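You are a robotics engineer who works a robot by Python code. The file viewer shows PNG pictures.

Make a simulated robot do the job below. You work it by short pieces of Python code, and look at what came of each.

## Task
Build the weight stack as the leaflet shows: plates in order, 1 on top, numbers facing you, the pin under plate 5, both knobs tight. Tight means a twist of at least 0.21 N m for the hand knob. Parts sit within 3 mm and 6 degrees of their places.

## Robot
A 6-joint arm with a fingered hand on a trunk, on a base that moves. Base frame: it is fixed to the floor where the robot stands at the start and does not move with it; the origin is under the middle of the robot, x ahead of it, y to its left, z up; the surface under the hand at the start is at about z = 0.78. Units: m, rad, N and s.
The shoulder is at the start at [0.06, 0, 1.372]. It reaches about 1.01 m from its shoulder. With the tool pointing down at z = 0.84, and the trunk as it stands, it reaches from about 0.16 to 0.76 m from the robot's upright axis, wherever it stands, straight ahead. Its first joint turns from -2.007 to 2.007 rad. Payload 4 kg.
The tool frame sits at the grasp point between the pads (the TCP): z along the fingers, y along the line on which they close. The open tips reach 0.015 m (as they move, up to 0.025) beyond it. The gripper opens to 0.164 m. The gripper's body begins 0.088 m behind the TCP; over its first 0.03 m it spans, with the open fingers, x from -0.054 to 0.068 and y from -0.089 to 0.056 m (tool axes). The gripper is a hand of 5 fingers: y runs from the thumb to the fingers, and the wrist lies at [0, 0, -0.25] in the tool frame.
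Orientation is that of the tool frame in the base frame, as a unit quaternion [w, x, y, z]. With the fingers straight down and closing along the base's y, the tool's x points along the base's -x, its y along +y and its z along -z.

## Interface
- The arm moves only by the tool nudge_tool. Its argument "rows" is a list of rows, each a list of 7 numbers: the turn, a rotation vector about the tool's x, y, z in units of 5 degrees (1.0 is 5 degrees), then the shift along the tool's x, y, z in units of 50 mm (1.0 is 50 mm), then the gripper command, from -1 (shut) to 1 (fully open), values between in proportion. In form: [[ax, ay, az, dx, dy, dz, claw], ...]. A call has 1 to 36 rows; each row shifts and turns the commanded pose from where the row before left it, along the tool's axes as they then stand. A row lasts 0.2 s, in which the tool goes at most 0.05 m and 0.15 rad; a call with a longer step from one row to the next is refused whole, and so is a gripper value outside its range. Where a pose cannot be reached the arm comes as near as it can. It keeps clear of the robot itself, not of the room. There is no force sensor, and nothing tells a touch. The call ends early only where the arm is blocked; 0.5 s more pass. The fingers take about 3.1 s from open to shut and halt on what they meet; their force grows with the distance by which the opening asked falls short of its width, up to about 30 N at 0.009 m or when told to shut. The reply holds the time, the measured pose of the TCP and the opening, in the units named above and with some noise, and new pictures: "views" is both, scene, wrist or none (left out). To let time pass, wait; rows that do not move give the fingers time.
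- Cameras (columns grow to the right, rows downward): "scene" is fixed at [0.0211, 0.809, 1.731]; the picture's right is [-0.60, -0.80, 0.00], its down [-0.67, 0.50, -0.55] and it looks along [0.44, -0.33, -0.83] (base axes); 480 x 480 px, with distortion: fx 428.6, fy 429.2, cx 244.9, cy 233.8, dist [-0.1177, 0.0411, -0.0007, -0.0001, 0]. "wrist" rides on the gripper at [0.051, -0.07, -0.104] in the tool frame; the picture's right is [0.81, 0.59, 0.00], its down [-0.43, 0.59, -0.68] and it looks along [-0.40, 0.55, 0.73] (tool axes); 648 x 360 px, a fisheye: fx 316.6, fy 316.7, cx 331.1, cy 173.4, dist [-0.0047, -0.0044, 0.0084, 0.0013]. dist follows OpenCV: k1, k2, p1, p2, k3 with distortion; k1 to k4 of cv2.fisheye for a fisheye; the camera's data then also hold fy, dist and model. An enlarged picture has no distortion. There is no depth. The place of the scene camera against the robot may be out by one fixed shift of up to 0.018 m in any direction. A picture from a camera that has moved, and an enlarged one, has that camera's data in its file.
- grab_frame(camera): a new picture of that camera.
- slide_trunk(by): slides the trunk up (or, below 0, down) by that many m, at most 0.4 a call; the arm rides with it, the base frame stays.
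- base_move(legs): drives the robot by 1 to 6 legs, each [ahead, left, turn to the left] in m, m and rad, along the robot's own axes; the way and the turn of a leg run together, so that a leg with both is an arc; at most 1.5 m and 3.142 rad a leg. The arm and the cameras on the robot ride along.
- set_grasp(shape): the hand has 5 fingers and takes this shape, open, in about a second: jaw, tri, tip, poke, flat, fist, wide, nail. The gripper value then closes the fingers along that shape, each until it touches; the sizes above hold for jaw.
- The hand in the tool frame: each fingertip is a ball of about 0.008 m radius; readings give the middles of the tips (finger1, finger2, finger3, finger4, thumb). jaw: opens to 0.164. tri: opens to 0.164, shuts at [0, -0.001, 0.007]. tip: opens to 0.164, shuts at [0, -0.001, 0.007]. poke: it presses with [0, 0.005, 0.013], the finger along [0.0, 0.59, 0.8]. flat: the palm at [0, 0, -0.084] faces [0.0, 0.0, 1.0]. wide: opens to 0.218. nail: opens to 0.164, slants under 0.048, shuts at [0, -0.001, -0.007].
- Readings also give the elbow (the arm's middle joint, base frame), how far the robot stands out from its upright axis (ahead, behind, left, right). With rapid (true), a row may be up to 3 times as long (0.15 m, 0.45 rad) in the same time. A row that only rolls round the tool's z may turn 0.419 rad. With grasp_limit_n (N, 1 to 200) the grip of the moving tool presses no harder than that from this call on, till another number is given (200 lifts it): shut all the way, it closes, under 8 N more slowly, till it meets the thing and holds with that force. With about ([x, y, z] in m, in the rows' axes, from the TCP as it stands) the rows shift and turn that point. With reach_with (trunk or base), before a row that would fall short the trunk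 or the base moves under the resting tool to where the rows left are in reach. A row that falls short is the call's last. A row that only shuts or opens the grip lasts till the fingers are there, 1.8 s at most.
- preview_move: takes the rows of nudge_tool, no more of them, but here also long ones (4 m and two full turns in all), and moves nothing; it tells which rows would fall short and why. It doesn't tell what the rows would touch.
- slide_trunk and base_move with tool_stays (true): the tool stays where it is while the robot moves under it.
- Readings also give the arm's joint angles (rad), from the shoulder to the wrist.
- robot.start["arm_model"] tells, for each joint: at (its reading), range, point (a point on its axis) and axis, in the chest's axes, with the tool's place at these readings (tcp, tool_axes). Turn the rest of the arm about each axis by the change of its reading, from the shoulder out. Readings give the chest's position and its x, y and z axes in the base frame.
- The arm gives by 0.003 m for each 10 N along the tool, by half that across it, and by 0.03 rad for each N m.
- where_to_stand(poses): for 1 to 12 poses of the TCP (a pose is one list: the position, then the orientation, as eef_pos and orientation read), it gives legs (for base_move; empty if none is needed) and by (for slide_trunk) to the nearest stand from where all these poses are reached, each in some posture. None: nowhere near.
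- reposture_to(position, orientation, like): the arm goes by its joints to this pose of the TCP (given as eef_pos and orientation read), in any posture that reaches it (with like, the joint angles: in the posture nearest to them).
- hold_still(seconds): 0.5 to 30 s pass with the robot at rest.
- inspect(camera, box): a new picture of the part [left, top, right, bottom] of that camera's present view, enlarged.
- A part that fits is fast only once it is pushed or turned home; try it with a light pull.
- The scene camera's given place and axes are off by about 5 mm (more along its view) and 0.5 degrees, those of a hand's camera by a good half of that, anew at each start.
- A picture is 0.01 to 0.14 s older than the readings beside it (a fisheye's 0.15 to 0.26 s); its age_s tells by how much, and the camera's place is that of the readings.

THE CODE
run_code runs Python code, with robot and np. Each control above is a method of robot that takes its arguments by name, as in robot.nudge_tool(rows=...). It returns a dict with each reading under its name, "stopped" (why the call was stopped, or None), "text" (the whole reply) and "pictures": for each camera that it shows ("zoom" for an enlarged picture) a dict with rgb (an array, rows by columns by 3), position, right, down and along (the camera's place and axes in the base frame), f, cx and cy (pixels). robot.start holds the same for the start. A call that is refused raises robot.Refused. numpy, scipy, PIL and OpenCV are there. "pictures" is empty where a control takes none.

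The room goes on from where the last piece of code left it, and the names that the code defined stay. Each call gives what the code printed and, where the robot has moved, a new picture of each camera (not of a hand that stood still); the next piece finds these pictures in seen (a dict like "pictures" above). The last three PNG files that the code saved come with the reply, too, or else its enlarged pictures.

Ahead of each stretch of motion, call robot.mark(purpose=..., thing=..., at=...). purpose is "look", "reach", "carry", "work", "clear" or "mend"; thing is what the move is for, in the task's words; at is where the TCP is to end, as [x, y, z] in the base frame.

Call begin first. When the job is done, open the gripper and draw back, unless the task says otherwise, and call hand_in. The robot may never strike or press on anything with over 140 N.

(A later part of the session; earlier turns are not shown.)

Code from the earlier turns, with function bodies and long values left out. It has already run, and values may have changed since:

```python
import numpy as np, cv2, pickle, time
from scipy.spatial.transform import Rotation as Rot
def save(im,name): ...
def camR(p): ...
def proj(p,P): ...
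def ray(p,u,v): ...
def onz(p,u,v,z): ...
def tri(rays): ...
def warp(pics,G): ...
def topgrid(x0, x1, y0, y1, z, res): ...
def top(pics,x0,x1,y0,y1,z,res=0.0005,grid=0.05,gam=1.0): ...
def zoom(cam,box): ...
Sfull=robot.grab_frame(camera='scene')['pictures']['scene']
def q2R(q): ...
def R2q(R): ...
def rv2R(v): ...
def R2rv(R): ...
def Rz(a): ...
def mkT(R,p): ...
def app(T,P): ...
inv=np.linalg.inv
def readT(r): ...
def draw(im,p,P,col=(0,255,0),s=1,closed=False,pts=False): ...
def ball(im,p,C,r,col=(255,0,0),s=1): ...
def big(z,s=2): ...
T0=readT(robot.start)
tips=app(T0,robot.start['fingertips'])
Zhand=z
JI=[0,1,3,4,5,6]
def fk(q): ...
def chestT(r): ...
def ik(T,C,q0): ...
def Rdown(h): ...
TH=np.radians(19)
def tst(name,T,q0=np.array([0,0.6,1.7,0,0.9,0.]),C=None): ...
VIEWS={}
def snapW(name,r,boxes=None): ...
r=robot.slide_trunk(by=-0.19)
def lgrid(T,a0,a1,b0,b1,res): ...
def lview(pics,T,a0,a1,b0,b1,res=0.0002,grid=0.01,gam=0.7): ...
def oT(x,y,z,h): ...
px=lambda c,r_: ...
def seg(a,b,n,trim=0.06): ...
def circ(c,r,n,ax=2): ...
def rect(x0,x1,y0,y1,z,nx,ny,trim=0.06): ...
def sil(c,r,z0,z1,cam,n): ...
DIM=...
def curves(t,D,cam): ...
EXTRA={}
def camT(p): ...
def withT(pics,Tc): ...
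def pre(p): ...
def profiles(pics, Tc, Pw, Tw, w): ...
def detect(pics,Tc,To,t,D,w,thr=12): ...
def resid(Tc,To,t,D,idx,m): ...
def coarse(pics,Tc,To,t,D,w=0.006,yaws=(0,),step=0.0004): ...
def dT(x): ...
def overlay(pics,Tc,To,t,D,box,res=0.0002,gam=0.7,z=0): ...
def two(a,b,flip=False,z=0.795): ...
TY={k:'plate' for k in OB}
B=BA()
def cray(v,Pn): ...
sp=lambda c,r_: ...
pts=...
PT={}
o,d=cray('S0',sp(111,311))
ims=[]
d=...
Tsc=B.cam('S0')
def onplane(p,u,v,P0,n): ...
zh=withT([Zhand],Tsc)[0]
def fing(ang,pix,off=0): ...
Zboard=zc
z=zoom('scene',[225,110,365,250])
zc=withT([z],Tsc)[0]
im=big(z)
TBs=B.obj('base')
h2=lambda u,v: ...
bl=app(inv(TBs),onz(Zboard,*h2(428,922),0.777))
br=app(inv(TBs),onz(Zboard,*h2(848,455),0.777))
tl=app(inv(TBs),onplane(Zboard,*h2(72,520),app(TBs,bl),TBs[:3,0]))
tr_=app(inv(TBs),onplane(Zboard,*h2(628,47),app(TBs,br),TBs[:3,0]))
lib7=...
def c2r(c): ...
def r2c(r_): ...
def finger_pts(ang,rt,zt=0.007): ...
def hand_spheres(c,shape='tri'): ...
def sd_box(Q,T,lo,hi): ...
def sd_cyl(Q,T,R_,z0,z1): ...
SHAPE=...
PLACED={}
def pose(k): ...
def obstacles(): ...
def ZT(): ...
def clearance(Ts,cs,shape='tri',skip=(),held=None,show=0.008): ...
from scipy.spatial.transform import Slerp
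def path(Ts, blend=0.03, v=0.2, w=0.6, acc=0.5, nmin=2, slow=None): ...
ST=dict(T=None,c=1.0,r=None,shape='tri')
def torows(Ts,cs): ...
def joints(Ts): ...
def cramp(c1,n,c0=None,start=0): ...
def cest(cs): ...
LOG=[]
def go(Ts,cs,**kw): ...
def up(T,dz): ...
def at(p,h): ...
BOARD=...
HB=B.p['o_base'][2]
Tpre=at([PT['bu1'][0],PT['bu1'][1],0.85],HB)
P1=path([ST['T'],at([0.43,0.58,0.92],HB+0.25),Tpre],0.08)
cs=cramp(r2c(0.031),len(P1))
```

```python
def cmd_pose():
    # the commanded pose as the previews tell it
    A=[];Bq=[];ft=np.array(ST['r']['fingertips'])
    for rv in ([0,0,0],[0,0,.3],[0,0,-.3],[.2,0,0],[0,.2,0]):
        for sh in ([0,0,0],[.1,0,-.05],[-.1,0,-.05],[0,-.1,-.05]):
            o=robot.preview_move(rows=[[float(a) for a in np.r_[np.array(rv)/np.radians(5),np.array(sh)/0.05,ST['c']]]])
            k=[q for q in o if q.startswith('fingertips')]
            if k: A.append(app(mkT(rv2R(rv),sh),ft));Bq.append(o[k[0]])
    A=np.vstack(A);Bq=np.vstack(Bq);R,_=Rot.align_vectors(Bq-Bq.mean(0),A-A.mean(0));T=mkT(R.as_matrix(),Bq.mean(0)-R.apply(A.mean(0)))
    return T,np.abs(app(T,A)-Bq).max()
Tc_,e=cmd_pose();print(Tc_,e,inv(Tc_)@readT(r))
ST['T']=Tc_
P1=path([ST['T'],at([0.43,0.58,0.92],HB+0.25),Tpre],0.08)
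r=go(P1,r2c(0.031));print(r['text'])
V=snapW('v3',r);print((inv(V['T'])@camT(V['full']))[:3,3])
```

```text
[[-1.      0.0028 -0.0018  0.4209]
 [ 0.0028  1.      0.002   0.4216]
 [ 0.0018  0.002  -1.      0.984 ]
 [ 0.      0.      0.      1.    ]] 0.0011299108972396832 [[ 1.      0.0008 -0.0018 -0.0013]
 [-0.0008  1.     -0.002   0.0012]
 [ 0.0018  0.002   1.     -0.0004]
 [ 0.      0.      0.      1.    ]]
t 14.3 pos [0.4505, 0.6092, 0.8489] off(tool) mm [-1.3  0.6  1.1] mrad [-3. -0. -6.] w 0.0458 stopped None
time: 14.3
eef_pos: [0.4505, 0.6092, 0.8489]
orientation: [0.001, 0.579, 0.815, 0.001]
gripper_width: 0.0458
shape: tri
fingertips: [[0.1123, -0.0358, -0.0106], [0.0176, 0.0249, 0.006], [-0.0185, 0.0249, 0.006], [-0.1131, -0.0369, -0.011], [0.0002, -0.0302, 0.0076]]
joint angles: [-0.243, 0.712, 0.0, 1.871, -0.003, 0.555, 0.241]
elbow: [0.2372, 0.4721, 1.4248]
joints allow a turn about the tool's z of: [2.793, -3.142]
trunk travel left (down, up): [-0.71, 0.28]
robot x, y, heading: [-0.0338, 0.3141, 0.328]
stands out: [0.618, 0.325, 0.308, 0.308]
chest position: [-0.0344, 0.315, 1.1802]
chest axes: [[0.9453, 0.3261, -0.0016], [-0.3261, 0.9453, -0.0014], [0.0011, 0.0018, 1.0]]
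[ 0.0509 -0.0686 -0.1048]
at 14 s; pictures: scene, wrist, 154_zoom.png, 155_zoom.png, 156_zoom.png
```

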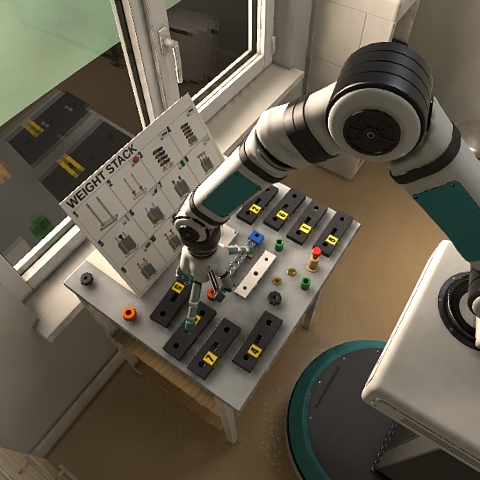

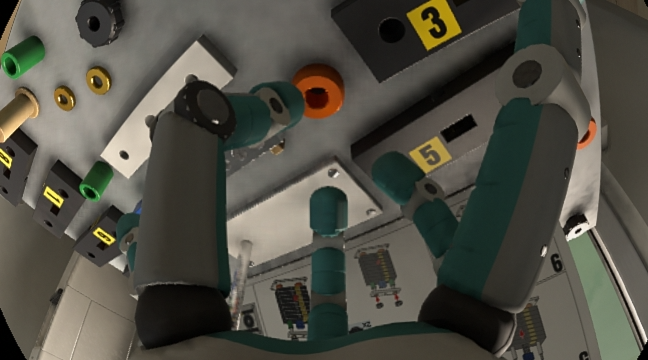

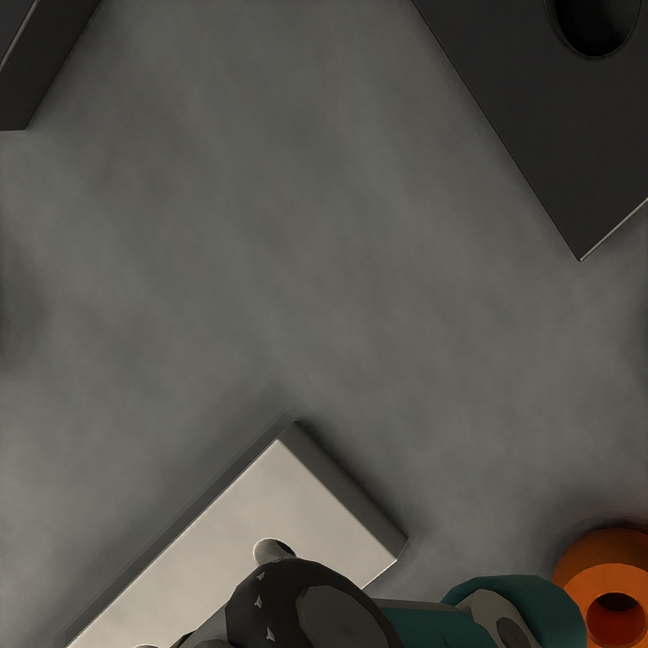

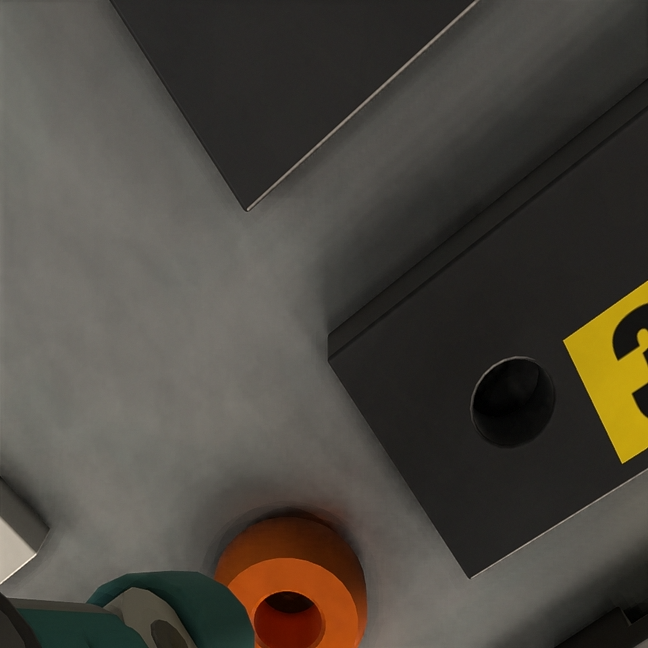

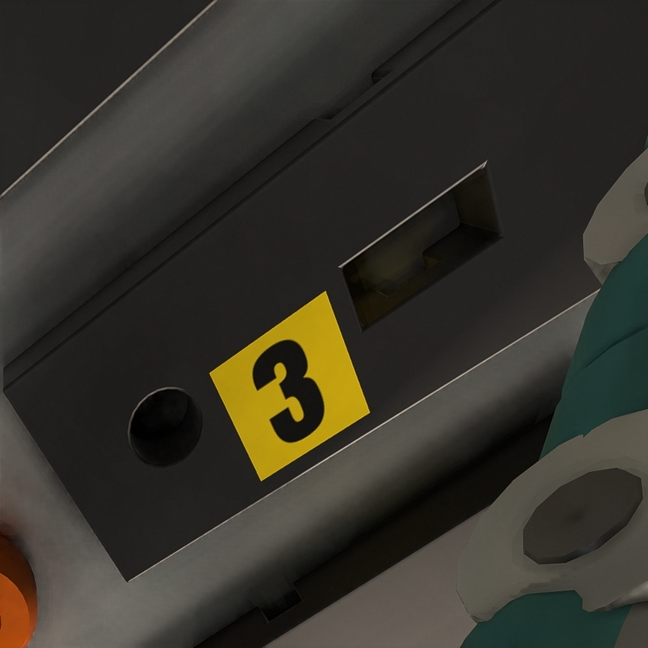

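```python
lib8=r'''
XN=mkT(rv2R([-0.7195,-0.2333,0.5984]),[0.0509,-0.0700,-0.104])
def hand_from_tips(ft):
    S=[]
    for a,t in zip((-18,54,126,198,270),ft):
        S.append(finger_pts(a,np.hypot(t[0],t[1]),0.007 if t[2]>-0.009 else t[2]))
    t=np.arange(20)*np.pi/10
    for rr_,zz,rad in((0.046,-0.096,0.010),(0.03,-0.096,0.012),(0.012,-0.096,0.012)): S.append(np.c_[rr_*np.cos(t),rr_*np.sin(t),0*t+zz,0*t+rad])
    return np.vstack(S)
def hidden(Tc,Pw,ft,mar=0.003):
    S=hand_from_tips(ft);Cc=app(inv(XN),S[:,:3]);c=app(inv(Tc),Pw);L=np.linalg.norm(c,axis=1);d=c/L[:,None]
    t=np.clip(d@Cc.T,0,L[:,None]);D=np.linalg.norm(d[:,None,:]*t[...,None]-Cc[None],axis=2)
    return (D<np.maximum(S[None,:,3],0.0095)+mar).any(1)
def vdet(v,Tc,To,t,D,w,mar=0.003):
    idx,m=detect(VIEWS[v]['pics'],Tc,To,t,D,w)
    if not v.startswith('S'):
        Pl,_=curves(t,D,app(inv(To),Tc[:3,3]));h=hidden(Tc,app(To,Pl[idx]),VIEWS[v]['r']['fingertips'],mar);idx=idx[~h];m=m[~h]
    return idx,m
def _det(s,v,k,w,To=None): s.obs[v,k]=vdet(v,s.cam(v),s.obj(k) if To is None else To,TY[k],s.D(),w)
BA.det=_det
def fitcam(v,ks,Tc,ws=(0.004,0.002,0.001,0.0006),sig=(0.003,0.01),prt=True):
    # camera pose from known things in one view
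    D=B.D();x=np.zeros(6)
    for w in ws:
        ob=[(pose(ALIAS.get(k,k)),TY[k],vdet(v,Tc@dT(x),pose(ALIAS.get(k,k)),TY[k],D,w)) for k in ks]
        f0=lambda x:np.concatenate([resid(Tc@dT(x),To,t,D,*o) for To,t,o in ob])
        x=robust(f0,x,np.array([sig[0]]*3+[sig[1]]*3),w/3)
    r=f0(x)
    if prt: print('cam fit',v,(x*1000).round(1),'n',len(r),'med %.2f'%(1000*np.median(abs(r))))
    return Tc@dT(x)
def robust(f0,x,sig,sc,it=6):
    x=x.copy()
    for _ in range(it):
        r=f0(x);J=np.array([(f0(x+1e-6*e)-r)/1e-6 for e in np.eye(len(x))]).T;w=1/(1+(r/sc)**2)/max(0.0003,sc)**2
        H=J.T@(J*w[:,None])+np.diag(1/sig**2);x-=np.linalg.solve(H,J.T@(w*r)+x/sig**2)
    robust.sd=np.sqrt(np.diag(inv(H)));return x
def fitobj(v,Tc,To,t,ws=(0.003,0.0015,0.0008,0.0005),sig=(.003,.003,.003,.03,.03,.03),prt=True,mar=0.002):
    D=B.D();x=np.zeros(6)
    for w in ws:
        o=vdet(v,Tc,To@dT(x),t,D,w,mar);f0=lambda x:resid(Tc,To@dT(x),t,D,*o);x=robust(f0,x,np.array(sig),w/3)
    r=f0(x)
    if prt: print('obj fit',t,(x*1000).round(1),'+-',(robust.sd*1000).round(1),'n',len(r),'med %.2f'%(1000*np.median(abs(r))))
    return To@dT(x)
def addview(v,ks,Tc=None):
    B.addview(v)
    if Tc is None: Tc=fitcam(v,ks,B.cam(v))
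    for k in ks: B.obs[v,k]=vdet(v,Tc,B.obj(k),TY[k],B.D(),0.0006)
    return Tc
'''
open('lib.py','a').write(lib8); exec(lib8)
DIM['buT']=0.01425;DIM['slT']=0.0105;DIM['knT']=0.0145
EXTRA['bumperT']=lambda D,cam:[circ([0,0,0],D['buT'],36)]
for k in('bu1','bu2'): TY[k]='bumper'
Tc=fitcam('v3',['p3','p5','bar','base','p7'],B.cam('v3'),ws=(0.006,0.004,0.002,0.001,0.0006),sig=(0.005,0.01))
addview('v3',['p3','p5','bar','base'],Tc)
B.solve(0.003,3);B.solve()
for v,k in list(B.obs): B.det(v,k,0.0006)
B.solve()
for p_ in('X','scene','v_','z_','o_base','d_hs'): B.rep(p_)
B.q()
save(np.vstack([overlay(V['pics'],B.cam('v3'),B.obj(k),TY[k],B.D(),(-.09,.09,-.04,.04),0.00025) for k in('p3','p5','bar','base')]),'a.png')
```

```text
Traceback (most recent call last):
  File "code19", line 55, in <module>
    Tc=fitcam('v3',['p3','p5','bar','base','p7'],B.cam('v3'),ws=(0.006,0.004,0.002,0.001,0.0006),sig=(0.005,0.01))
                                                 ~~~~~^^^^^^
KeyError: 'v_v3'
at 14 s; pictures: none, as the robot has not moved
```

```python
B.addview('v3')
Tc=fitcam('v3',['p3','p5','bar','base','p7'],B.cam('v3'),ws=(0.006,0.004,0.002,0.001,0.0006),sig=(0.005,0.01))
addview('v3',['p3','p5','bar','base'],Tc)
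B.solve(0.003,3);B.solve()
for v,k in list(B.obs): B.det(v,k,0.0006)
B.solve()
for p_ in('X','scene','v_','z_','o_base','d_hs'): B.rep(p_)
B.q()
save(np.vstack([overlay(V['pics'],B.cam('v3'),B.obj(k),TY[k],B.D(),(-.09,.09,-.04,.04),0.00025) for k in('p3','p5','bar','base')]),'a.png')
```

```text
cam fit v3 [ 1.1 -1.5  0.2 -2.6  7.4  5.6] n 139 med 0.09
X [ 0.0009 -0.0005 -0.0011  0.0032  0.0012  0.0004] +- [0.0011 0.0021 0.0022 0.001  0.0029 0.0031]
scene [-0.0139 -0.0049  0.0181 -0.0008 -0.0049  0.006 ] +- [0.0027 0.002  0.003  0.0009 0.0024 0.0035]
v_start [-0.0003 -0.0001  0.0003 -0.0009 -0.0025 -0.0005] +- [0.0004 0.0004 0.0003 0.0009 0.0009 0.0008]
v_v1 [-0.0002 -0.0002 -0.0001 -0.      0.0004 -0.0009] +- [0.0003 0.0004 0.0003 0.0009 0.0008 0.0008]
v_v2 [ 0.0005  0.0004 -0.0003  0.0012  0.0001  0.0001] +- [0.0003 0.0003 0.0003 0.0009 0.0009 0.0008]
v_v3 [ 0.     -0.0001  0.0001  0.0001  0.002   0.0013] +- [0.0005 0.0005 0.0005 0.0012 0.0011 0.001 ]
z_plate [0.7936] +- [0.003]
z_bar [0.7896] +- [0.003]
z_base [0.7848] +- [0.003]
z_stem [0.7981] +- [0.003]
z_bumper [0.7941] +- [0.05]
z_sleeve [0.8066] +- [0.05]
z_washer [0.7808] +- [0.05]
z_knob [0.7924] +- [0.05]
o_base [0.5632 0.5393 0.3291] +- [0.0006 0.0006 0.0043]
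d_hs [0.048] +- [0.0001]
v1 p1:109/0.09 p2:84/0.08 p3:114/0.07 p4:114/0.09 p5:112/0.09 p6:88/0.10 p7:113/0.11 bar:72/0.04 base:39/0.05 stem:140/0.11
start p2:84/0.06 p3:114/0.06 p5:112/0.07 bar:72/0.04 base:39/0.07 stem:143/0.08
v2 p1:81/0.06 p3:77/0.09 p5:114/0.07 bar:72/0.06 base:39/0.09 stem:144/0.12
S0 p1:114/0.09 p2:110/0.07 p3:114/0.12 p4:114/0.08 p5:114/0.12 p6:114/0.09 p7:114/0.10 p8:110/0.10 bar:72/0.11 base:39/0.12 stem:138/0.21
v3 p3:45/0.09 p5:42/0.16 bar:24/0.07 base:20/0.09
at 14 s; pictures: a.png
```

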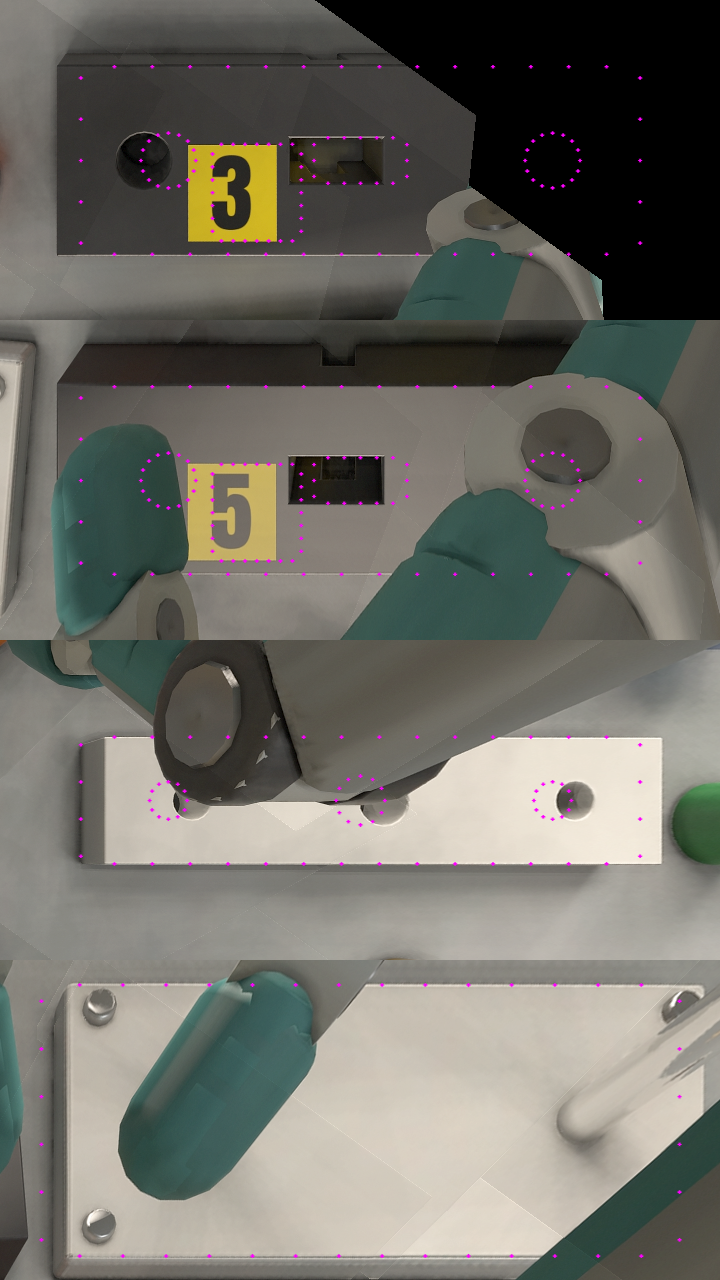

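```python
def coarsecam(v,k,Tc,w=0.008):
    To=pose(k);T2=coarse(VIEWS[v]['pics'],Tc,To,TY[k],B.D(),w,np.radians([-1,-.5,0,.5,1]));print('coarse',(T2-To)[:3,3]*1000)
    return To@inv(T2)@Tc
Tc=coarsecam('v3','p3',B.cam('v3'))
Tc=fitcam('v3',['p3','p5','bar','base','p7'],Tc,ws=(0.002,0.001,0.0006))
addview('v3',['p3','p5','bar','base'],Tc)
B.solve(0.005,3);B.solve(0.001,3);B.solve()
for v,k in list(B.obs): B.det(v,k,0.0006)
B.solve()
for p_ in('X','scene','v_','z_','o_base','d_hs'): B.rep(p_)
B.q()
save(np.vstack([overlay(V['pics'],B.cam('v3'),B.obj(k),TY[k],B.D(),(-.09,.09,-.04,.04),0.00025) for k in('p3','p5','bar','base')]),'a.png')
```

```text
coarse [ 1.9257 -5.6826  0.    ]
cam fit v3 [ 0.6  0.1  0.1  1.3 -2.3 -2.7] n 211 med 0.05
X [ 0.0014 -0.0042 -0.0045  0.0033 -0.0001  0.0003] +- [0.0011 0.0021 0.0022 0.001  0.0029 0.0031]
scene [-0.009  -0.0047  0.0188 -0.0005 -0.0046  0.0069] +- [0.0027 0.002  0.0029 0.0009 0.0024 0.0035]
v_start [-0.0003 -0.0001  0.0003 -0.0009 -0.0021 -0.    ] +- [0.0004 0.0004 0.0003 0.0009 0.0009 0.0008]
v_v1 [-0.0002 -0.0003 -0.0001 -0.0001  0.0008 -0.0004] +- [0.0003 0.0004 0.0003 0.0009 0.0008 0.0008]
v_v2 [ 0.0005  0.0004 -0.0004  0.001   0.0004  0.0006] +- [0.0003 0.0003 0.0003 0.0009 0.0009 0.0008]
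v_v3 [ 0.0001 -0.0001 -0.      0.0003  0.0009 -0.0002] +- [0.0005 0.0005 0.0005 0.0011 0.001  0.0009]
z_plate [0.794] +- [0.003]
z_bar [0.7898] +- [0.003]
z_base [0.7852] +- [0.003]
z_stem [0.7984] +- [0.003]
z_bumper [0.7941] +- [0.05]
z_sleeve [0.8066] +- [0.05]
z_washer [0.7808] +- [0.05]
z_knob [0.7924] +- [0.05]
o_base [0.56   0.535  0.3285] +- [0.0006 0.0006 0.0043]
d_hs [0.048] +- [0.0001]
v1 p1:109/0.08 p2:84/0.09 p3:114/0.07 p4:114/0.09 p5:112/0.09 p6:88/0.10 p7:113/0.11 bar:72/0.03 base:39/0.05 stem:140/0.12
start p2:84/0.06 p3:114/0.06 p5:112/0.08 bar:72/0.04 base:39/0.06 stem:143/0.07
v2 p1:81/0.06 p3:77/0.08 p5:114/0.07 bar:72/0.06 base:39/0.08 stem:144/0.12
S0 p1:114/0.09 p2:110/0.08 p3:114/0.11 p4:114/0.09 p5:114/0.11 p6:114/0.11 p7:114/0.11 p8:110/0.10 bar:72/0.11 base:39/0.11 stem:138/0.21
v3 p3:83/0.06 p5:53/0.10 bar:38/0.03 base:20/0.02
at 14 s; pictures: a.png
```

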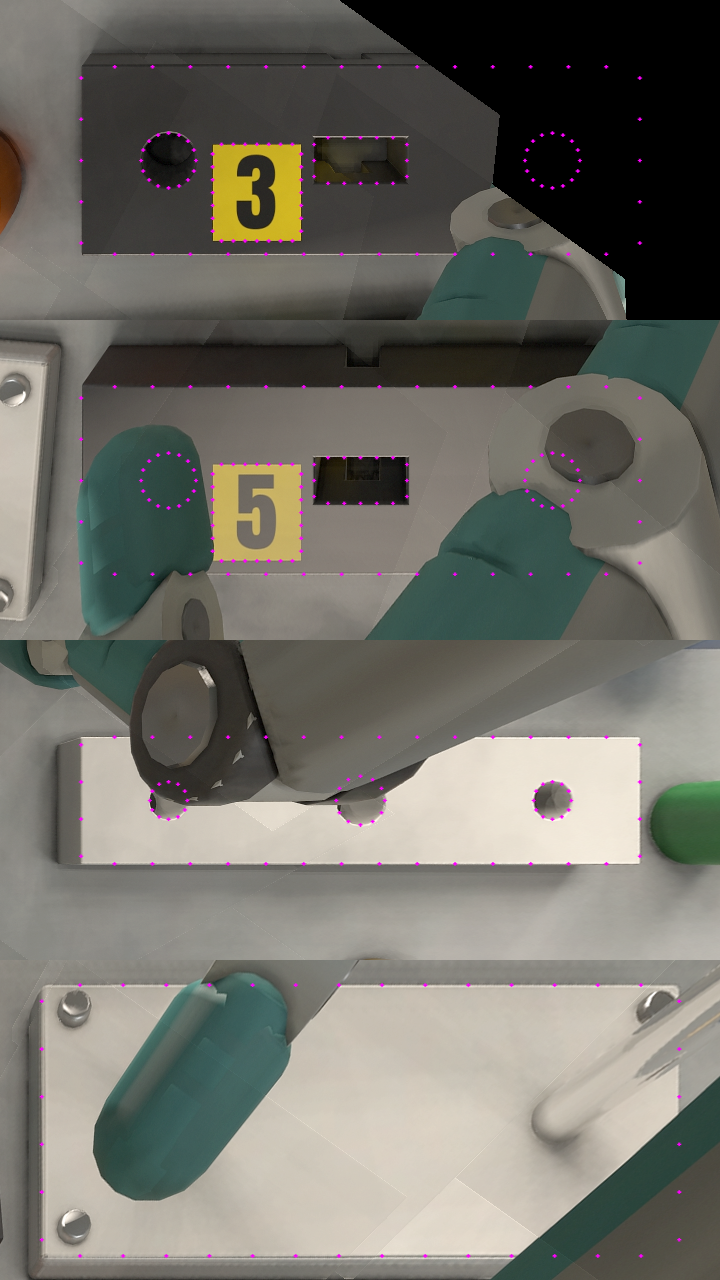

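```python
for k,(a,b) in pts.items():
    PT[k],e=tri([cray('S0',sp(*a)),cray('v1',px(*b)+(0.796,))])
o,d=cray('S0',sp(111,311));PT['kn2']=o+d*(PT['kn1'][2]-o[2])/d[2]
old_curves=curves
def curves(t,D,cam):
    if t=='bumper': return circ([0,0,0],D['buT'],40)
    if t=='sleeve':
        c=[circ([0,0,0],D['slT'],30),circ([0,0,0],D['slr'],20)];return np.vstack([a for a,b in c]),np.vstack([b for a,b in c])
    if t=='knob':
        c=[circ([0,0,0],D['knT'],30),circ([0,0,0],D['knr'],20)];return np.vstack([a for a,b in c]),np.vstack([b for a,b in c])
    return old_curves(t,D,cam)
DIM.update(buT=0.0142,slT=0.0104,slr=0.0071,knT=0.0143,knr=0.0046,war=0.0055,waR=0.0105)
USES.update(bumper=['buT'],sleeve=['slT','slr'],knob=['knT','knr'])
for d in('buT','slT','slr','knT','knr','war','waR'): B.add('d_'+d,DIM[d],0.001)
for k in('bu1','bu2','sl1','sl2','wa1','wa2','kn1','kn2'):
    B.p['o_'+k][:2]=PT[k][:2];B.p['z_'+TY[k]][0]=PT[k][2]
    for v in('S0','v1','v2','v3'):
        if (k=='kn2' and v!='S0') or (v=='v3' and k not in('bu1','kn1','wa1')): continue
        B.det(v,k,0.0006,coarse(VIEWS[v]['pics'],B.cam(v),B.obj(k),TY[k],B.D(),0.0016,step=0.0002))
B.solve(0.0005)
for v,k in list(B.obs): B.det(v,k,0.0005)
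B.solve()
for p_ in('X','z_','o_bu','o_sl','o_wa','o_kn','d_buT','d_sl','d_kn','d_wa'): B.rep(p_)
B.q()
def XR(): return XN@dT(B.p['X'])
ims=[]
for j in(1,2,4):
    t=np.array(r['fingertips'][j]);Tc=XR();d=t-Tc[:3,3];d/=np.linalg.norm(d);x=np.cross([0,0,1],d);x/=np.linalg.norm(x);Tp=mkT(np.array([x,np.cross(-d,x),-d]).T,t)
    im=lview(withT(V['pics'],Tc),Tp,-.02,.02,-.02,.03,0.0001,grid=0.005,gam=0.7);cv2.circle(im,(200,300),80,(255,0,0),1);ims.append(im)
save(np.hstack(ims),'a.png')
save(np.hstack([overlay(V['pics'],B.cam('v3'),B.obj(k),TY[k],B.D(),(-.025,.025,-.03,.025),0.00012) for k in ('bu1','kn1','wa1')]),'b.png')
```

```text
X [ 0.0013 -0.0041 -0.0044  0.0034 -0.0001  0.0003] +- [0.0011 0.0021 0.0022 0.0009 0.0029 0.0031]
z_plate [0.7941] +- [0.003]
z_bar [0.7899] +- [0.003]
z_base [0.7853] +- [0.003]
z_stem [0.7985] +- [0.003]
z_bumper [0.796] +- [0.003]
z_sleeve [0.808] +- [0.003]
z_washer [0.7832] +- [0.003]
z_knob [0.7952] +- [0.003]
o_bu1 [0.4447 0.6045 0.3316] +- [0.0008 0.0008 0.0001]
o_bu2 [0.5206 0.7927 0.3316] +- [0.0014 0.0009 0.0001]
o_sl1 [0.4541 0.3945 0.3316] +- [0.0007 0.0007 0.0001]
o_sl2 [0.3302 0.4141 0.3316] +- [0.0008 0.0011 0.0001]
o_wa1 [0.3824 0.4593 0.3316] +- [0.0007 0.0009 0.0001]
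o_wa2 [0.3787 0.4137 0.3316] +- [0.0007 0.0009 0.0001]
o_kn1 [0.3478 0.4956 0.3316] +- [0.0007 0.001  0.0001]
o_kn2 [0.667  0.8349 0.3316] +- [0.0016 0.001  0.0001]
d_buT [0.0139] +- [0.]
d_sl [0.0116] +- [0.]
d_slT [0.0106] +- [0.]
d_slr [0.0071] +- [0.]
d_knT [0.0142] +- [0.]
d_knr [0.0048] +- [0.0001]
d_war [0.0051] +- [0.]
d_waR [0.0106] +- [0.]
v1 p1:109/0.09 p2:84/0.09 p3:114/0.07 p4:114/0.09 p5:112/0.08 p6:88/0.11 p7:113/0.11 bar:72/0.04 base:39/0.06 stem:139/0.11 bu1:38/0.06 bu2:40/0.06 sl1:50/0.16 sl2:50/0.16 wa1:40/0.11 wa2:40/0.13 kn1:46/0.11
start p2:84/0.07 p3:114/0.07 p5:112/0.08 bar:72/0.03 base:39/0.07 stem:143/0.08
v2 p1:81/0.06 p3:77/0.07 p5:114/0.07 bar:72/0.05 base:39/0.09 stem:144/0.11 bu1:40/0.03 bu2:40/0.05 sl1:50/0.17 sl2:50/0.13 wa1:40/0.14 wa2:40/0.07 kn1:45/0.11
S0 p1:114/0.10 p2:110/0.08 p3:114/0.11 p4:114/0.08 p5:114/0.12 p6:114/0.10 p7:114/0.10 p8:110/0.10 bar:72/0.10 base:39/0.12 stem:137/0.20 bu1:40/0.04 bu2:40/0.14 sl1:50/0.14 sl2:50/0.18 wa1:40/0.15 wa2:40/0.18 kn1:46/0.18 kn2:50/0.09
v3 p3:83/0.06 p5:53/0.10 bar:38/0.04 base:20/0.01 bu1:22/0.03 wa1:40/0.19 kn1:50/0.14
at 14 s; pictures: a.png, b.png
```

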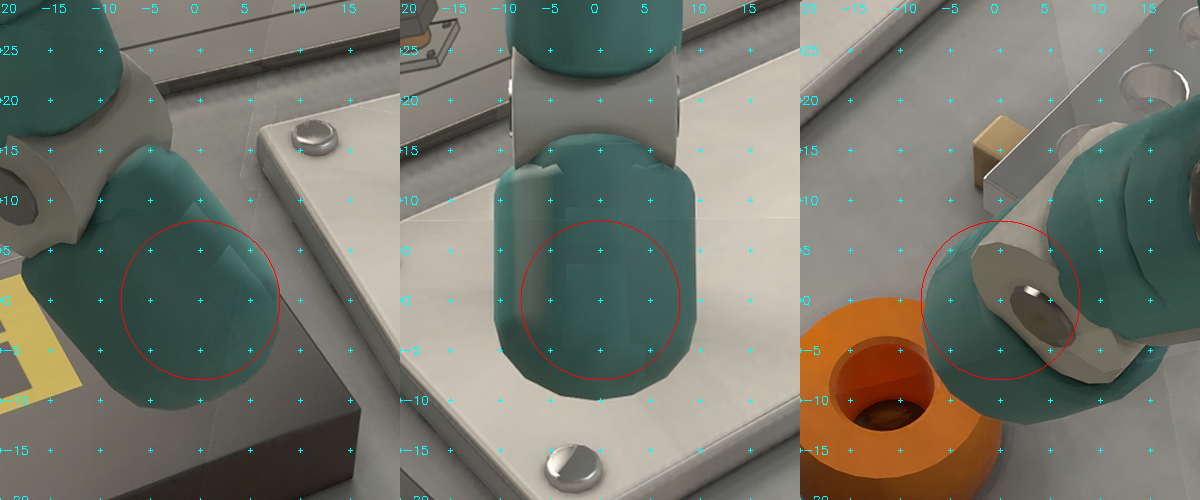

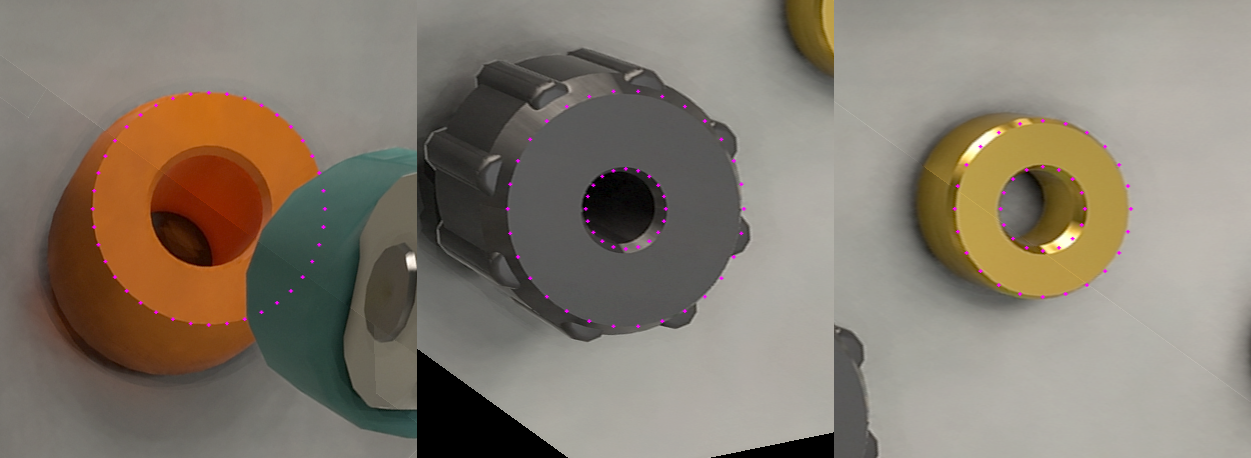

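```python
B.pri['z_plate']=(np.array([0.796]),np.array([0.0012]))
DIM['rr']=0.006
for d in('rr','tr','tH'): B.add('d_'+d,DIM[d],0.001)
for v in('S0','v1'):
    for k in('rods','tips'): B.det(v,k,0.0008)
B.solve();B.rep('d_r');B.rep('d_t');B.rep('X');B.rep('z_p');B.rep('z_base');B.rep('o_base')
for k,(a,b) in pts.items():
    PT[k],e=tri([cray('S0',sp(*a)),cray('v1',px(*b)+(0.796,))])
print(PT['tipL'],PT['tipR'],PT['pin'])
DIM['tH']=B.p['d_tH'][0];DIM['rH']=DIM['tH']-0.024
HB=B.p['o_base'][2]
def tvis(v): return B.cam(v)@inv(XR())
def cmp(Tv):
    d=inv(ST['T'])@Tv;d2=inv(ST['T'])@readT(ST['r']);print('seen-cmd (tool) mm',(1000*d[:3,3]).round(1),'mrad',(1000*R2rv(d[:3,:3])).round(1),'| read-cmd',(1000*d2[:3,3]).round(1),(1000*R2rv(d2[:3,:3])).round(0))
cmp(tvis('v3'))
def aim(Tdes,Tv): return Tdes@inv(Tv)@ST['T']
Tg=at([*B.obj('bu1')[:2,3],ZT()+0.0180],HB)
Tg_c=aim(Tg,tvis('v3'))
P=path([ST['T'],up(Tg_c,0.03),Tg_c],0.02,v=0.1)
clearance(P,[ST['c']]*len(P))
```

```text
d_rr [0.0058] +- [0.]
d_tr [0.0039] +- [0.]
d_tH [0.2213] +- [0.0004]
X [ 0.0011 -0.0032 -0.0057  0.0036  0.0006  0.0009] +- [0.0011 0.0009 0.0011 0.0009 0.0029 0.0031]
z_plate [0.7957] +- [0.0011]
z_base [0.787] +- [0.0011]
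o_base [0.5595 0.5349 0.3277] +- [0.0006 0.0005 0.0042]
[0.5445 0.5813 1.0068] [0.5755 0.4898 1.007 ] [0.3598 0.3619 0.8537]
seen-cmd (tool) mm [-1.5  1.7  0.2] mrad [-0.4 -3.  -4.8] | read-cmd [-1.3  0.6  1.1] [-3. -0. -6.]
clear: table/f3 3.2@3, table/th 3.2@3, table/f2 3.3@3, bu1/f3 3.6@3, bu1/f2 5.4@3, p3/f1 6.4@3, bu1/th 7.6@3, p3/f2 7.8@3 (4 rows)
at 14 s; pictures: none, as the robot has not moved
```

```python
robot.mark(purpose='reach',thing='orange bumper',at=[float(a) for a in Tg[:3,3]])
r=go(P,ST['c'])
r=go([ST['T']],-1.0,grasp_limit_n=15);print(r['fingertips'])
V=snapW('g1',r);B.addview('g1')
Tc=fitcam('g1',['p3','p5','bar','base'],B.cam('g1'),ws=(0.002,0.001,0.0006));cmp(Tc@inv(XR()))
Tb=fitobj('g1',Tc,B.obj('bu1'),'bumper',sig=(.003,.003,.0003,.01,.01,.001));print((inv(Tc@inv(XR()))@Tb)[:3,3])
save(overlay(V['pics'],Tc,Tb,'bumper',B.D(),(-.04,.04,-.04,.04),0.0001),'a.png')
```

```text
t 15.6 pos [0.4419, 0.6046, 0.7972] off(tool) mm [-0.5 -0.5  0.8] mrad [-1. -7. -4.] w 0.0458 stopped None
t 16.9 pos [0.4419, 0.6047, 0.7973] off(tool) mm [-0.4 -0.5  0.7] mrad [-1. -7. -4.] w 0.0286 stopped None
[[0.1086, -0.0345, -0.0083], [0.014, 0.0175, 0.0054], [-0.0131, 0.0185, 0.0052], [-0.1088, -0.0358, -0.0083], [0.0005, -0.0195, 0.0057]]
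cam fit g1 [-0.4  1.2 -1.1 -0.5 -3.2  1.4] n 108 med 0.06
seen-cmd (tool) mm [-1.3  0.6 -1.6] mrad [ 0.5 -7.1 -1.8] | read-cmd [-0.4 -0.5  0.7] [-1. -7. -4.]
obj fit bumper [ 0.   0.3 -0.  -0.2  0.4  0. ] +- [0.2 0.3 0.3 9.4 8.9 1. ] n 10 med 0.01
[-0.0002  0.0015  0.0018]
at 17 s; pictures: scene, wrist, a.png
```

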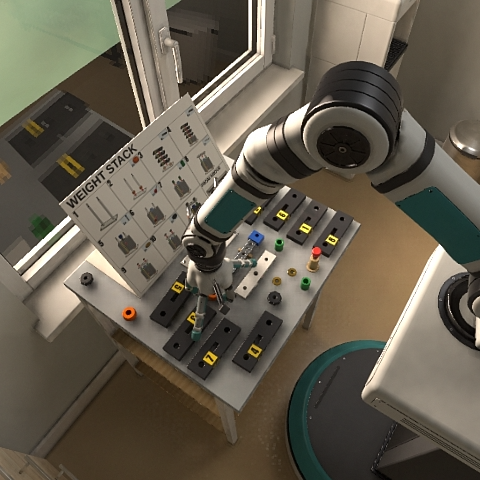

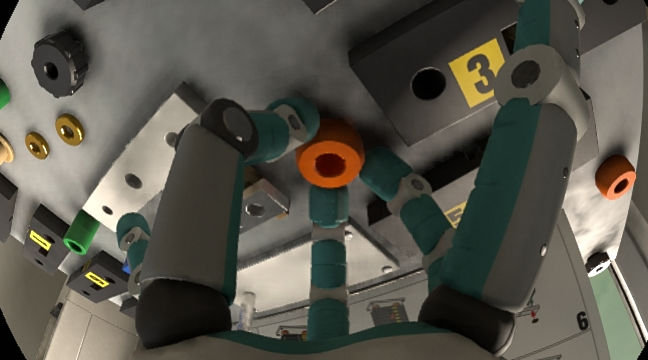

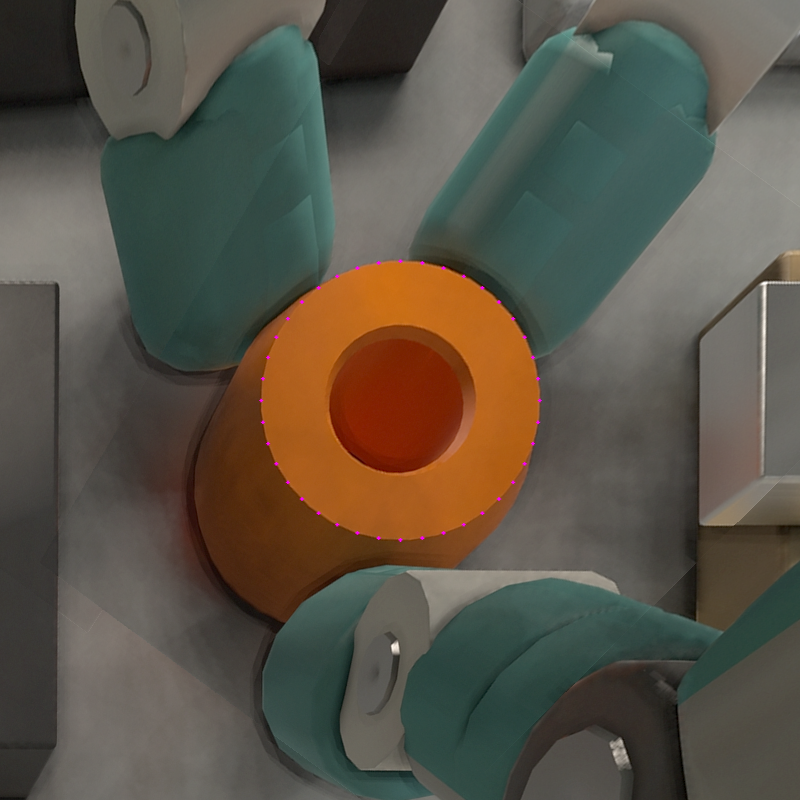

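```python
def hidden(Tc,Pw,ft,mar=0.003):
    S=hand_from_tips(ft);Cc=app(inv(XN),S[:,:3]);c=app(inv(Tc),Pw);L=np.linalg.norm(c,axis=1);d=c/L[:,None]
    t=d@Cc.T;D=np.linalg.norm(d[:,None,:]*t[...,None]-Cc[None],axis=2)
    return ((D<np.maximum(S[None,:,3],0.0095)+mar)&(t<L[:,None]-0.004)&(t>0)).any(1)
Tb=fitobj('g1',Tc,B.obj('bu1'),'bumper',sig=(.003,.003,.0003,.01,.01,.001));G=inv(Tc@inv(XR()))@Tb;print(G[:3,3])
def rod(s,z): 
    T=B.obj('base')@mkT(np.eye(3),[s*0.048,0,0]);T[2,3]=z;return T
ZTIP=B.obj('base')[2,3]+DIM['tH'];print(ZTIP)
def ring_spheres(G,R_,h):
    t=np.arange(12)*np.pi/6;o=[]
    for z in(-0.002,-h+0.002): o.append(np.c_[app(G,np.c_[(R_-.002)*np.cos(t),(R_-.002)*np.sin(t),0*t+z]),0*t+.002])
    return np.vstack(o)
Th=at([0,0,0],HB);Th[:3,3]=rod(1,ZTIP+0.018+0.008)[:3,3]-Th[:3,:3]@G[:3,3]
T1=ST['T'].copy();T1[2,3]=0.87;T2=T1.copy();T2[:3,3]=[0.50,0.52,Th[2,3]+0.004]
P=path([ST['T'],T1,T2,Th],0.06)
PLACED['bu1']=rod(1,B.obj('base')[2,3]+0.018)
clearance(P,[r2c(0.023)]*len(P),held=ring_spheres(G,.016,.018),show=0.012);joints(P)
robot.mark(purpose='carry',thing='orange bumper',at=[float(a) for a in rod(1,0.94)[:3,3]])
r=go(P,-1.0);print(r['fingertips'])
V=snapW('h1',r);B.addview('h1')
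```

```text
obj fit bumper [ 0.   0.3 -0.  -0.2  0.1  0. ] +- [0.2 0.3 0.3 8.6 8.2 1. ] n 19 med 0.01
[-0.0002  0.0015  0.0018]
1.008309306850928
clear: tipR/held 8.5@9, table/held 9.5@0, p3/f2 11.9@0 (11 rows)
q min [-0.24  0.39  1.61 -0.    0.48 -0.05] max [0.05 0.8  1.91 0.   1.01 0.25] end [ 0.05  0.52  1.61 -0.    1.01 -0.05] err 0.0000 step 0.09
t 19.5 pos [0.5728, 0.4911, 1.0369] off(tool) mm [ 2.1 -0.1 -0.8] mrad [-2. -3.  1.] w 0.029 stopped None
[[0.0895, -0.0284, 0.0047], [0.0124, 0.0182, 0.0049], [-0.0131, 0.0185, 0.0052], [-0.0883, -0.0288, 0.0058], [0.0003, -0.0191, 0.0056]]
at 20 s; pictures: scene, wrist, 197_zoom.png, 198_zoom.png, 199_zoom.png
```

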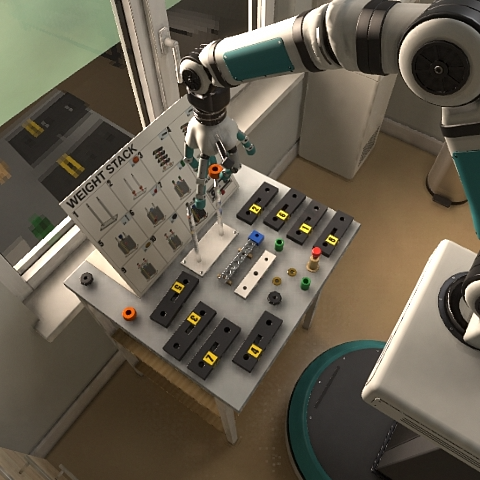

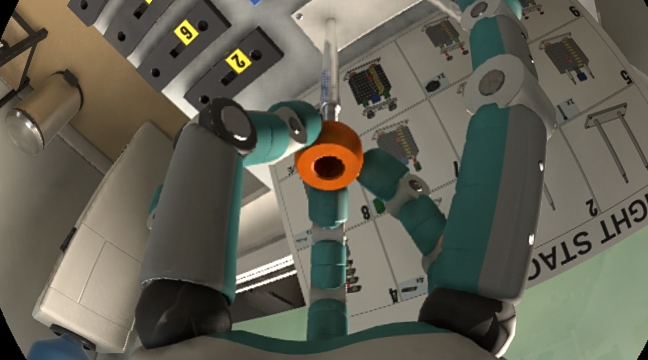

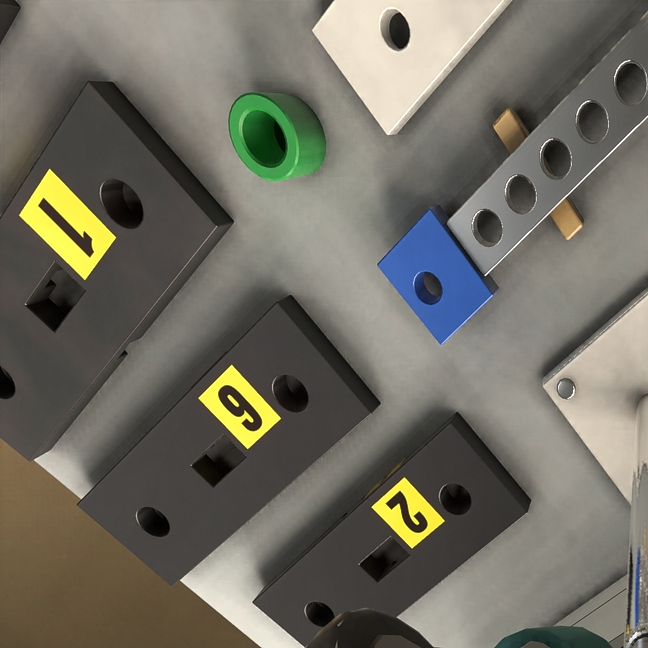

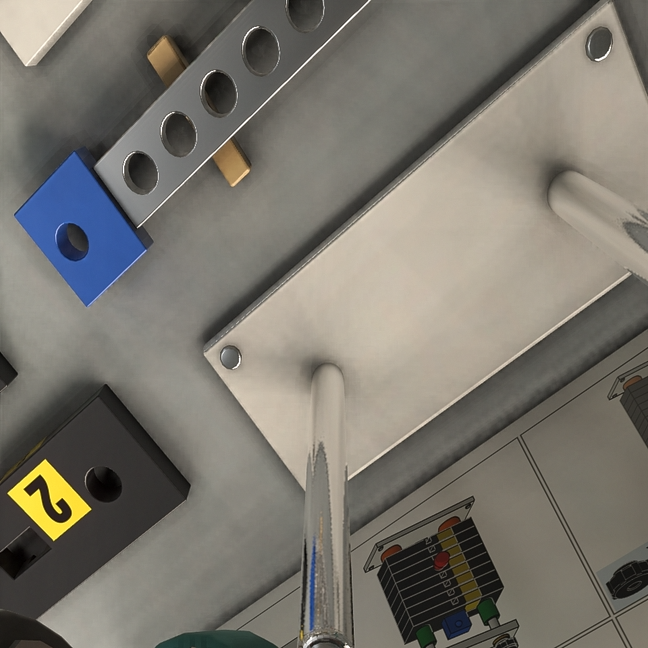

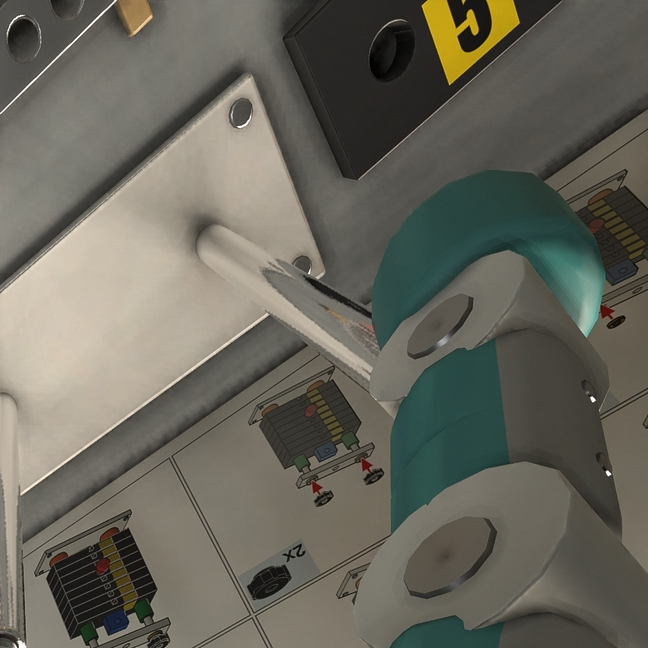

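```python
Tc=fitcam('h1',['p1','p2','p6','base','stem','bar'],B.cam('h1'),ws=(0.003,0.002,0.001,0.0006));Tv=Tc@inv(XR());cmp(Tv)
Tb=fitobj('h1',Tc,Tv@G,'bumper',sig=(.002,.002,.002,.05,.05,.001));G2=inv(Tv)@Tb;print(G2[:3,3],R2rv(G[:3,:3].T@G2[:3,:3]))
print('bumper bottom in stack frame',app(inv(B.obj('base'))@Tb,[0,0,-0.018])*1000, DIM['tH'])
def side(v,Tc,c,a,b,res=0.0001,curv=()):
    d=c-Tc[:3,3];d/=np.linalg.norm(d);x=np.cross(d,[0,0,1]);x/=np.linalg.norm(x);Tp=mkT(np.array([x,np.cross(-d,x),-d]).T,c)
    im=lview(withT(VIEWS[v]['pics'],Tc),Tp,-a,a,-b,b,res,grid=0,gam=0.8);cam=app(inv(Tp),Tc[:3,3])
    for Pw in curv:
        Pl=app(inv(Tp),Pw);k=cam[2]/(cam[2]-Pl[:,2]);Q=cam+(Pl-cam)*k[:,None]
        for q in Q: cv2.circle(im,(int(round((q[0]+a)/res*16)),int(round((b-q[1])/res*16))),20,(255,0,255),-1,cv2.LINE_AA,4)
    return im
def cw(t,To,Tc): return app(To,curves(t,B.D(),app(inv(To),Tc[:3,3]))[0])
Tbs=B.obj('base')
sh=app(Tbs,circ([0.048,0,DIM['rH']],0.0053,24)[0])
im1=side('h1',Tc,rod(1,ZTIP-0.005)[:3,3],0.025,0.045,curv=[cw('rods',Tbs,Tc),cw('bumper',Tb,Tc),sh])
def snapS(name,c,half=40):
    u,v=proj(withT([Sfull],B.cam('S0'))[0],c);VIEWS[name]=dict(full=Sfull,pics=[zoom('scene',[u-half,v-half,u+half,v+half])])
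snapS('Sa',rod(1,ZTIP)[:3,3]);Ts_=B.cam('S0')
im2=side('Sa',Ts_,rod(1,ZTIP-0.005)[:3,3],0.035,0.045,curv=[cw('rods',Tbs,Ts_),cw('bumper',Tb,Ts_),sh])
save(np.hstack([im1,im2]),'a.png')
```

```text
cam fit h1 [-0.9 -0.5 -1.4  1.5 -4.2 -0.9] n 496 med 0.10
seen-cmd (tool) mm [ 1.2 -1.4 -0.5] mrad [ 3.9 -3.   1.4] | read-cmd [ 2.1 -0.1 -0.8] [-2. -3.  1.]
obj fit bumper [ 0.9  0.4  0.8 -4.   4.9  0. ] +- [ 0.6  1.   1.3 21.5 21.6  1. ] n 17 med 0.02
[-0.0011  0.0018  0.001 ] [-0.004   0.0049  0.    ]
bumper bottom in stack frame [ 47.5477  -1.1938 230.66  ] 0.22129449496352183
at 20 s; pictures: a.png
```

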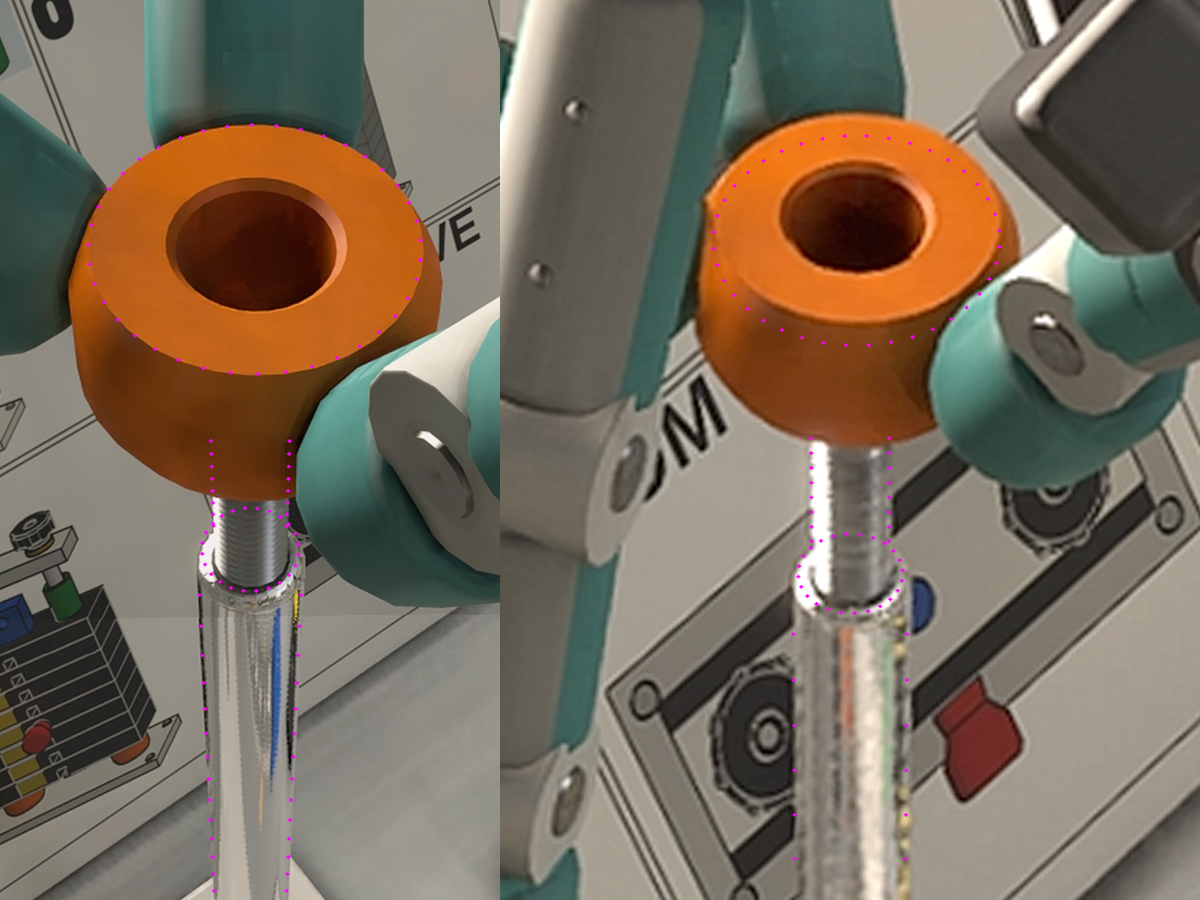

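```python
for p in [V['full']]+V['pics'][::5]: print(p['position'],p['along'],p['age_s'])
V2=snapW('h1b',r);B.addview('h1b')
for p in [V2['full']]+V2['pics'][::5]: print(p['position'],p['along'],p['age_s'])
Tc=fitcam('h1b',['p1','p2','p6','base','stem','bar'],B.cam('h1b'),ws=(0.003,0.002,0.001,0.0006));Tv=Tc@inv(XR());cmp(Tv)
Tb=fitobj('h1b',Tc,Tv@G,'bumper',sig=(.002,.002,.002,.05,.05,.001));G2=inv(Tv)@Tb;print(G2[:3,3],R2rv(G[:3,:3].T@G2[:3,:3]))
print('bumper bottom in stack frame',app(inv(B.obj('base'))@Tb,[0,0,-0.018])*1000, DIM['tH'])
im1=side('h1b',Tc,rod(1,ZTIP-0.005)[:3,3],0.025,0.045,curv=[cw('rods',Tbs,Tc),cw('bumper',Tb,Tc),sh])
snapS('Sa',rod(1,ZTIP)[:3,3]);Ts_=B.cam('S0')
im2=side('Sa',Ts_,rod(1,ZTIP-0.005)[:3,3],0.035,0.045,curv=[cw('rods',Tbs,Ts_),cw('bumper',Tb,Ts_),sh])
save(np.hstack([im1,im2]),'a.png')
```

```text
[0.491  0.5166 1.1401] [ 0.6473 -0.2004 -0.7354] 0.201
[0.491  0.5166 1.1401] [ 0.6473 -0.2004 -0.7354] 0.201
[0.491  0.5166 1.1401] [ 0.6473 -0.2004 -0.7354] 0.201
[0.491  0.5166 1.1401] [ 0.6473 -0.2004 -0.7354] 0.201
[0.491  0.5166 1.1401] [ 0.6473 -0.2004 -0.7354] 0.201
[0.491  0.5166 1.1401] [ 0.6473 -0.2004 -0.7354] 0.201
[0.491  0.5166 1.1401] [ 0.6473 -0.2004 -0.7354] 0.201
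[0.491  0.5166 1.1401] [ 0.6473 -0.2004 -0.7354] 0.201
[0.491  0.5166 1.1401] [ 0.6473 -0.2004 -0.7354] 0.201
[0.491  0.5166 1.1401] [ 0.6473 -0.2004 -0.7354] 0.201
cam fit h1b [-0.9 -0.5 -1.4  1.7 -4.3 -0.9] n 496 med 0.11
seen-cmd (tool) mm [ 1.2 -1.4 -0.5] mrad [ 4.1 -3.   1.4] | read-cmd [ 2.1 -0.1 -0.8] [-2. -3.  1.]
obj fit bumper [ 0.9  0.4  0.8 -3.9  4.9  0. ] +- [ 0.6  1.   1.3 21.5 21.6  1. ] n 17 med 0.02
[-0.0011  0.0018  0.001 ] [-0.0039  0.0049  0.    ]
bumper bottom in stack frame [ 47.5642  -1.1491 230.6557] 0.22129449496352183
at 20 s; pictures: a.png
```

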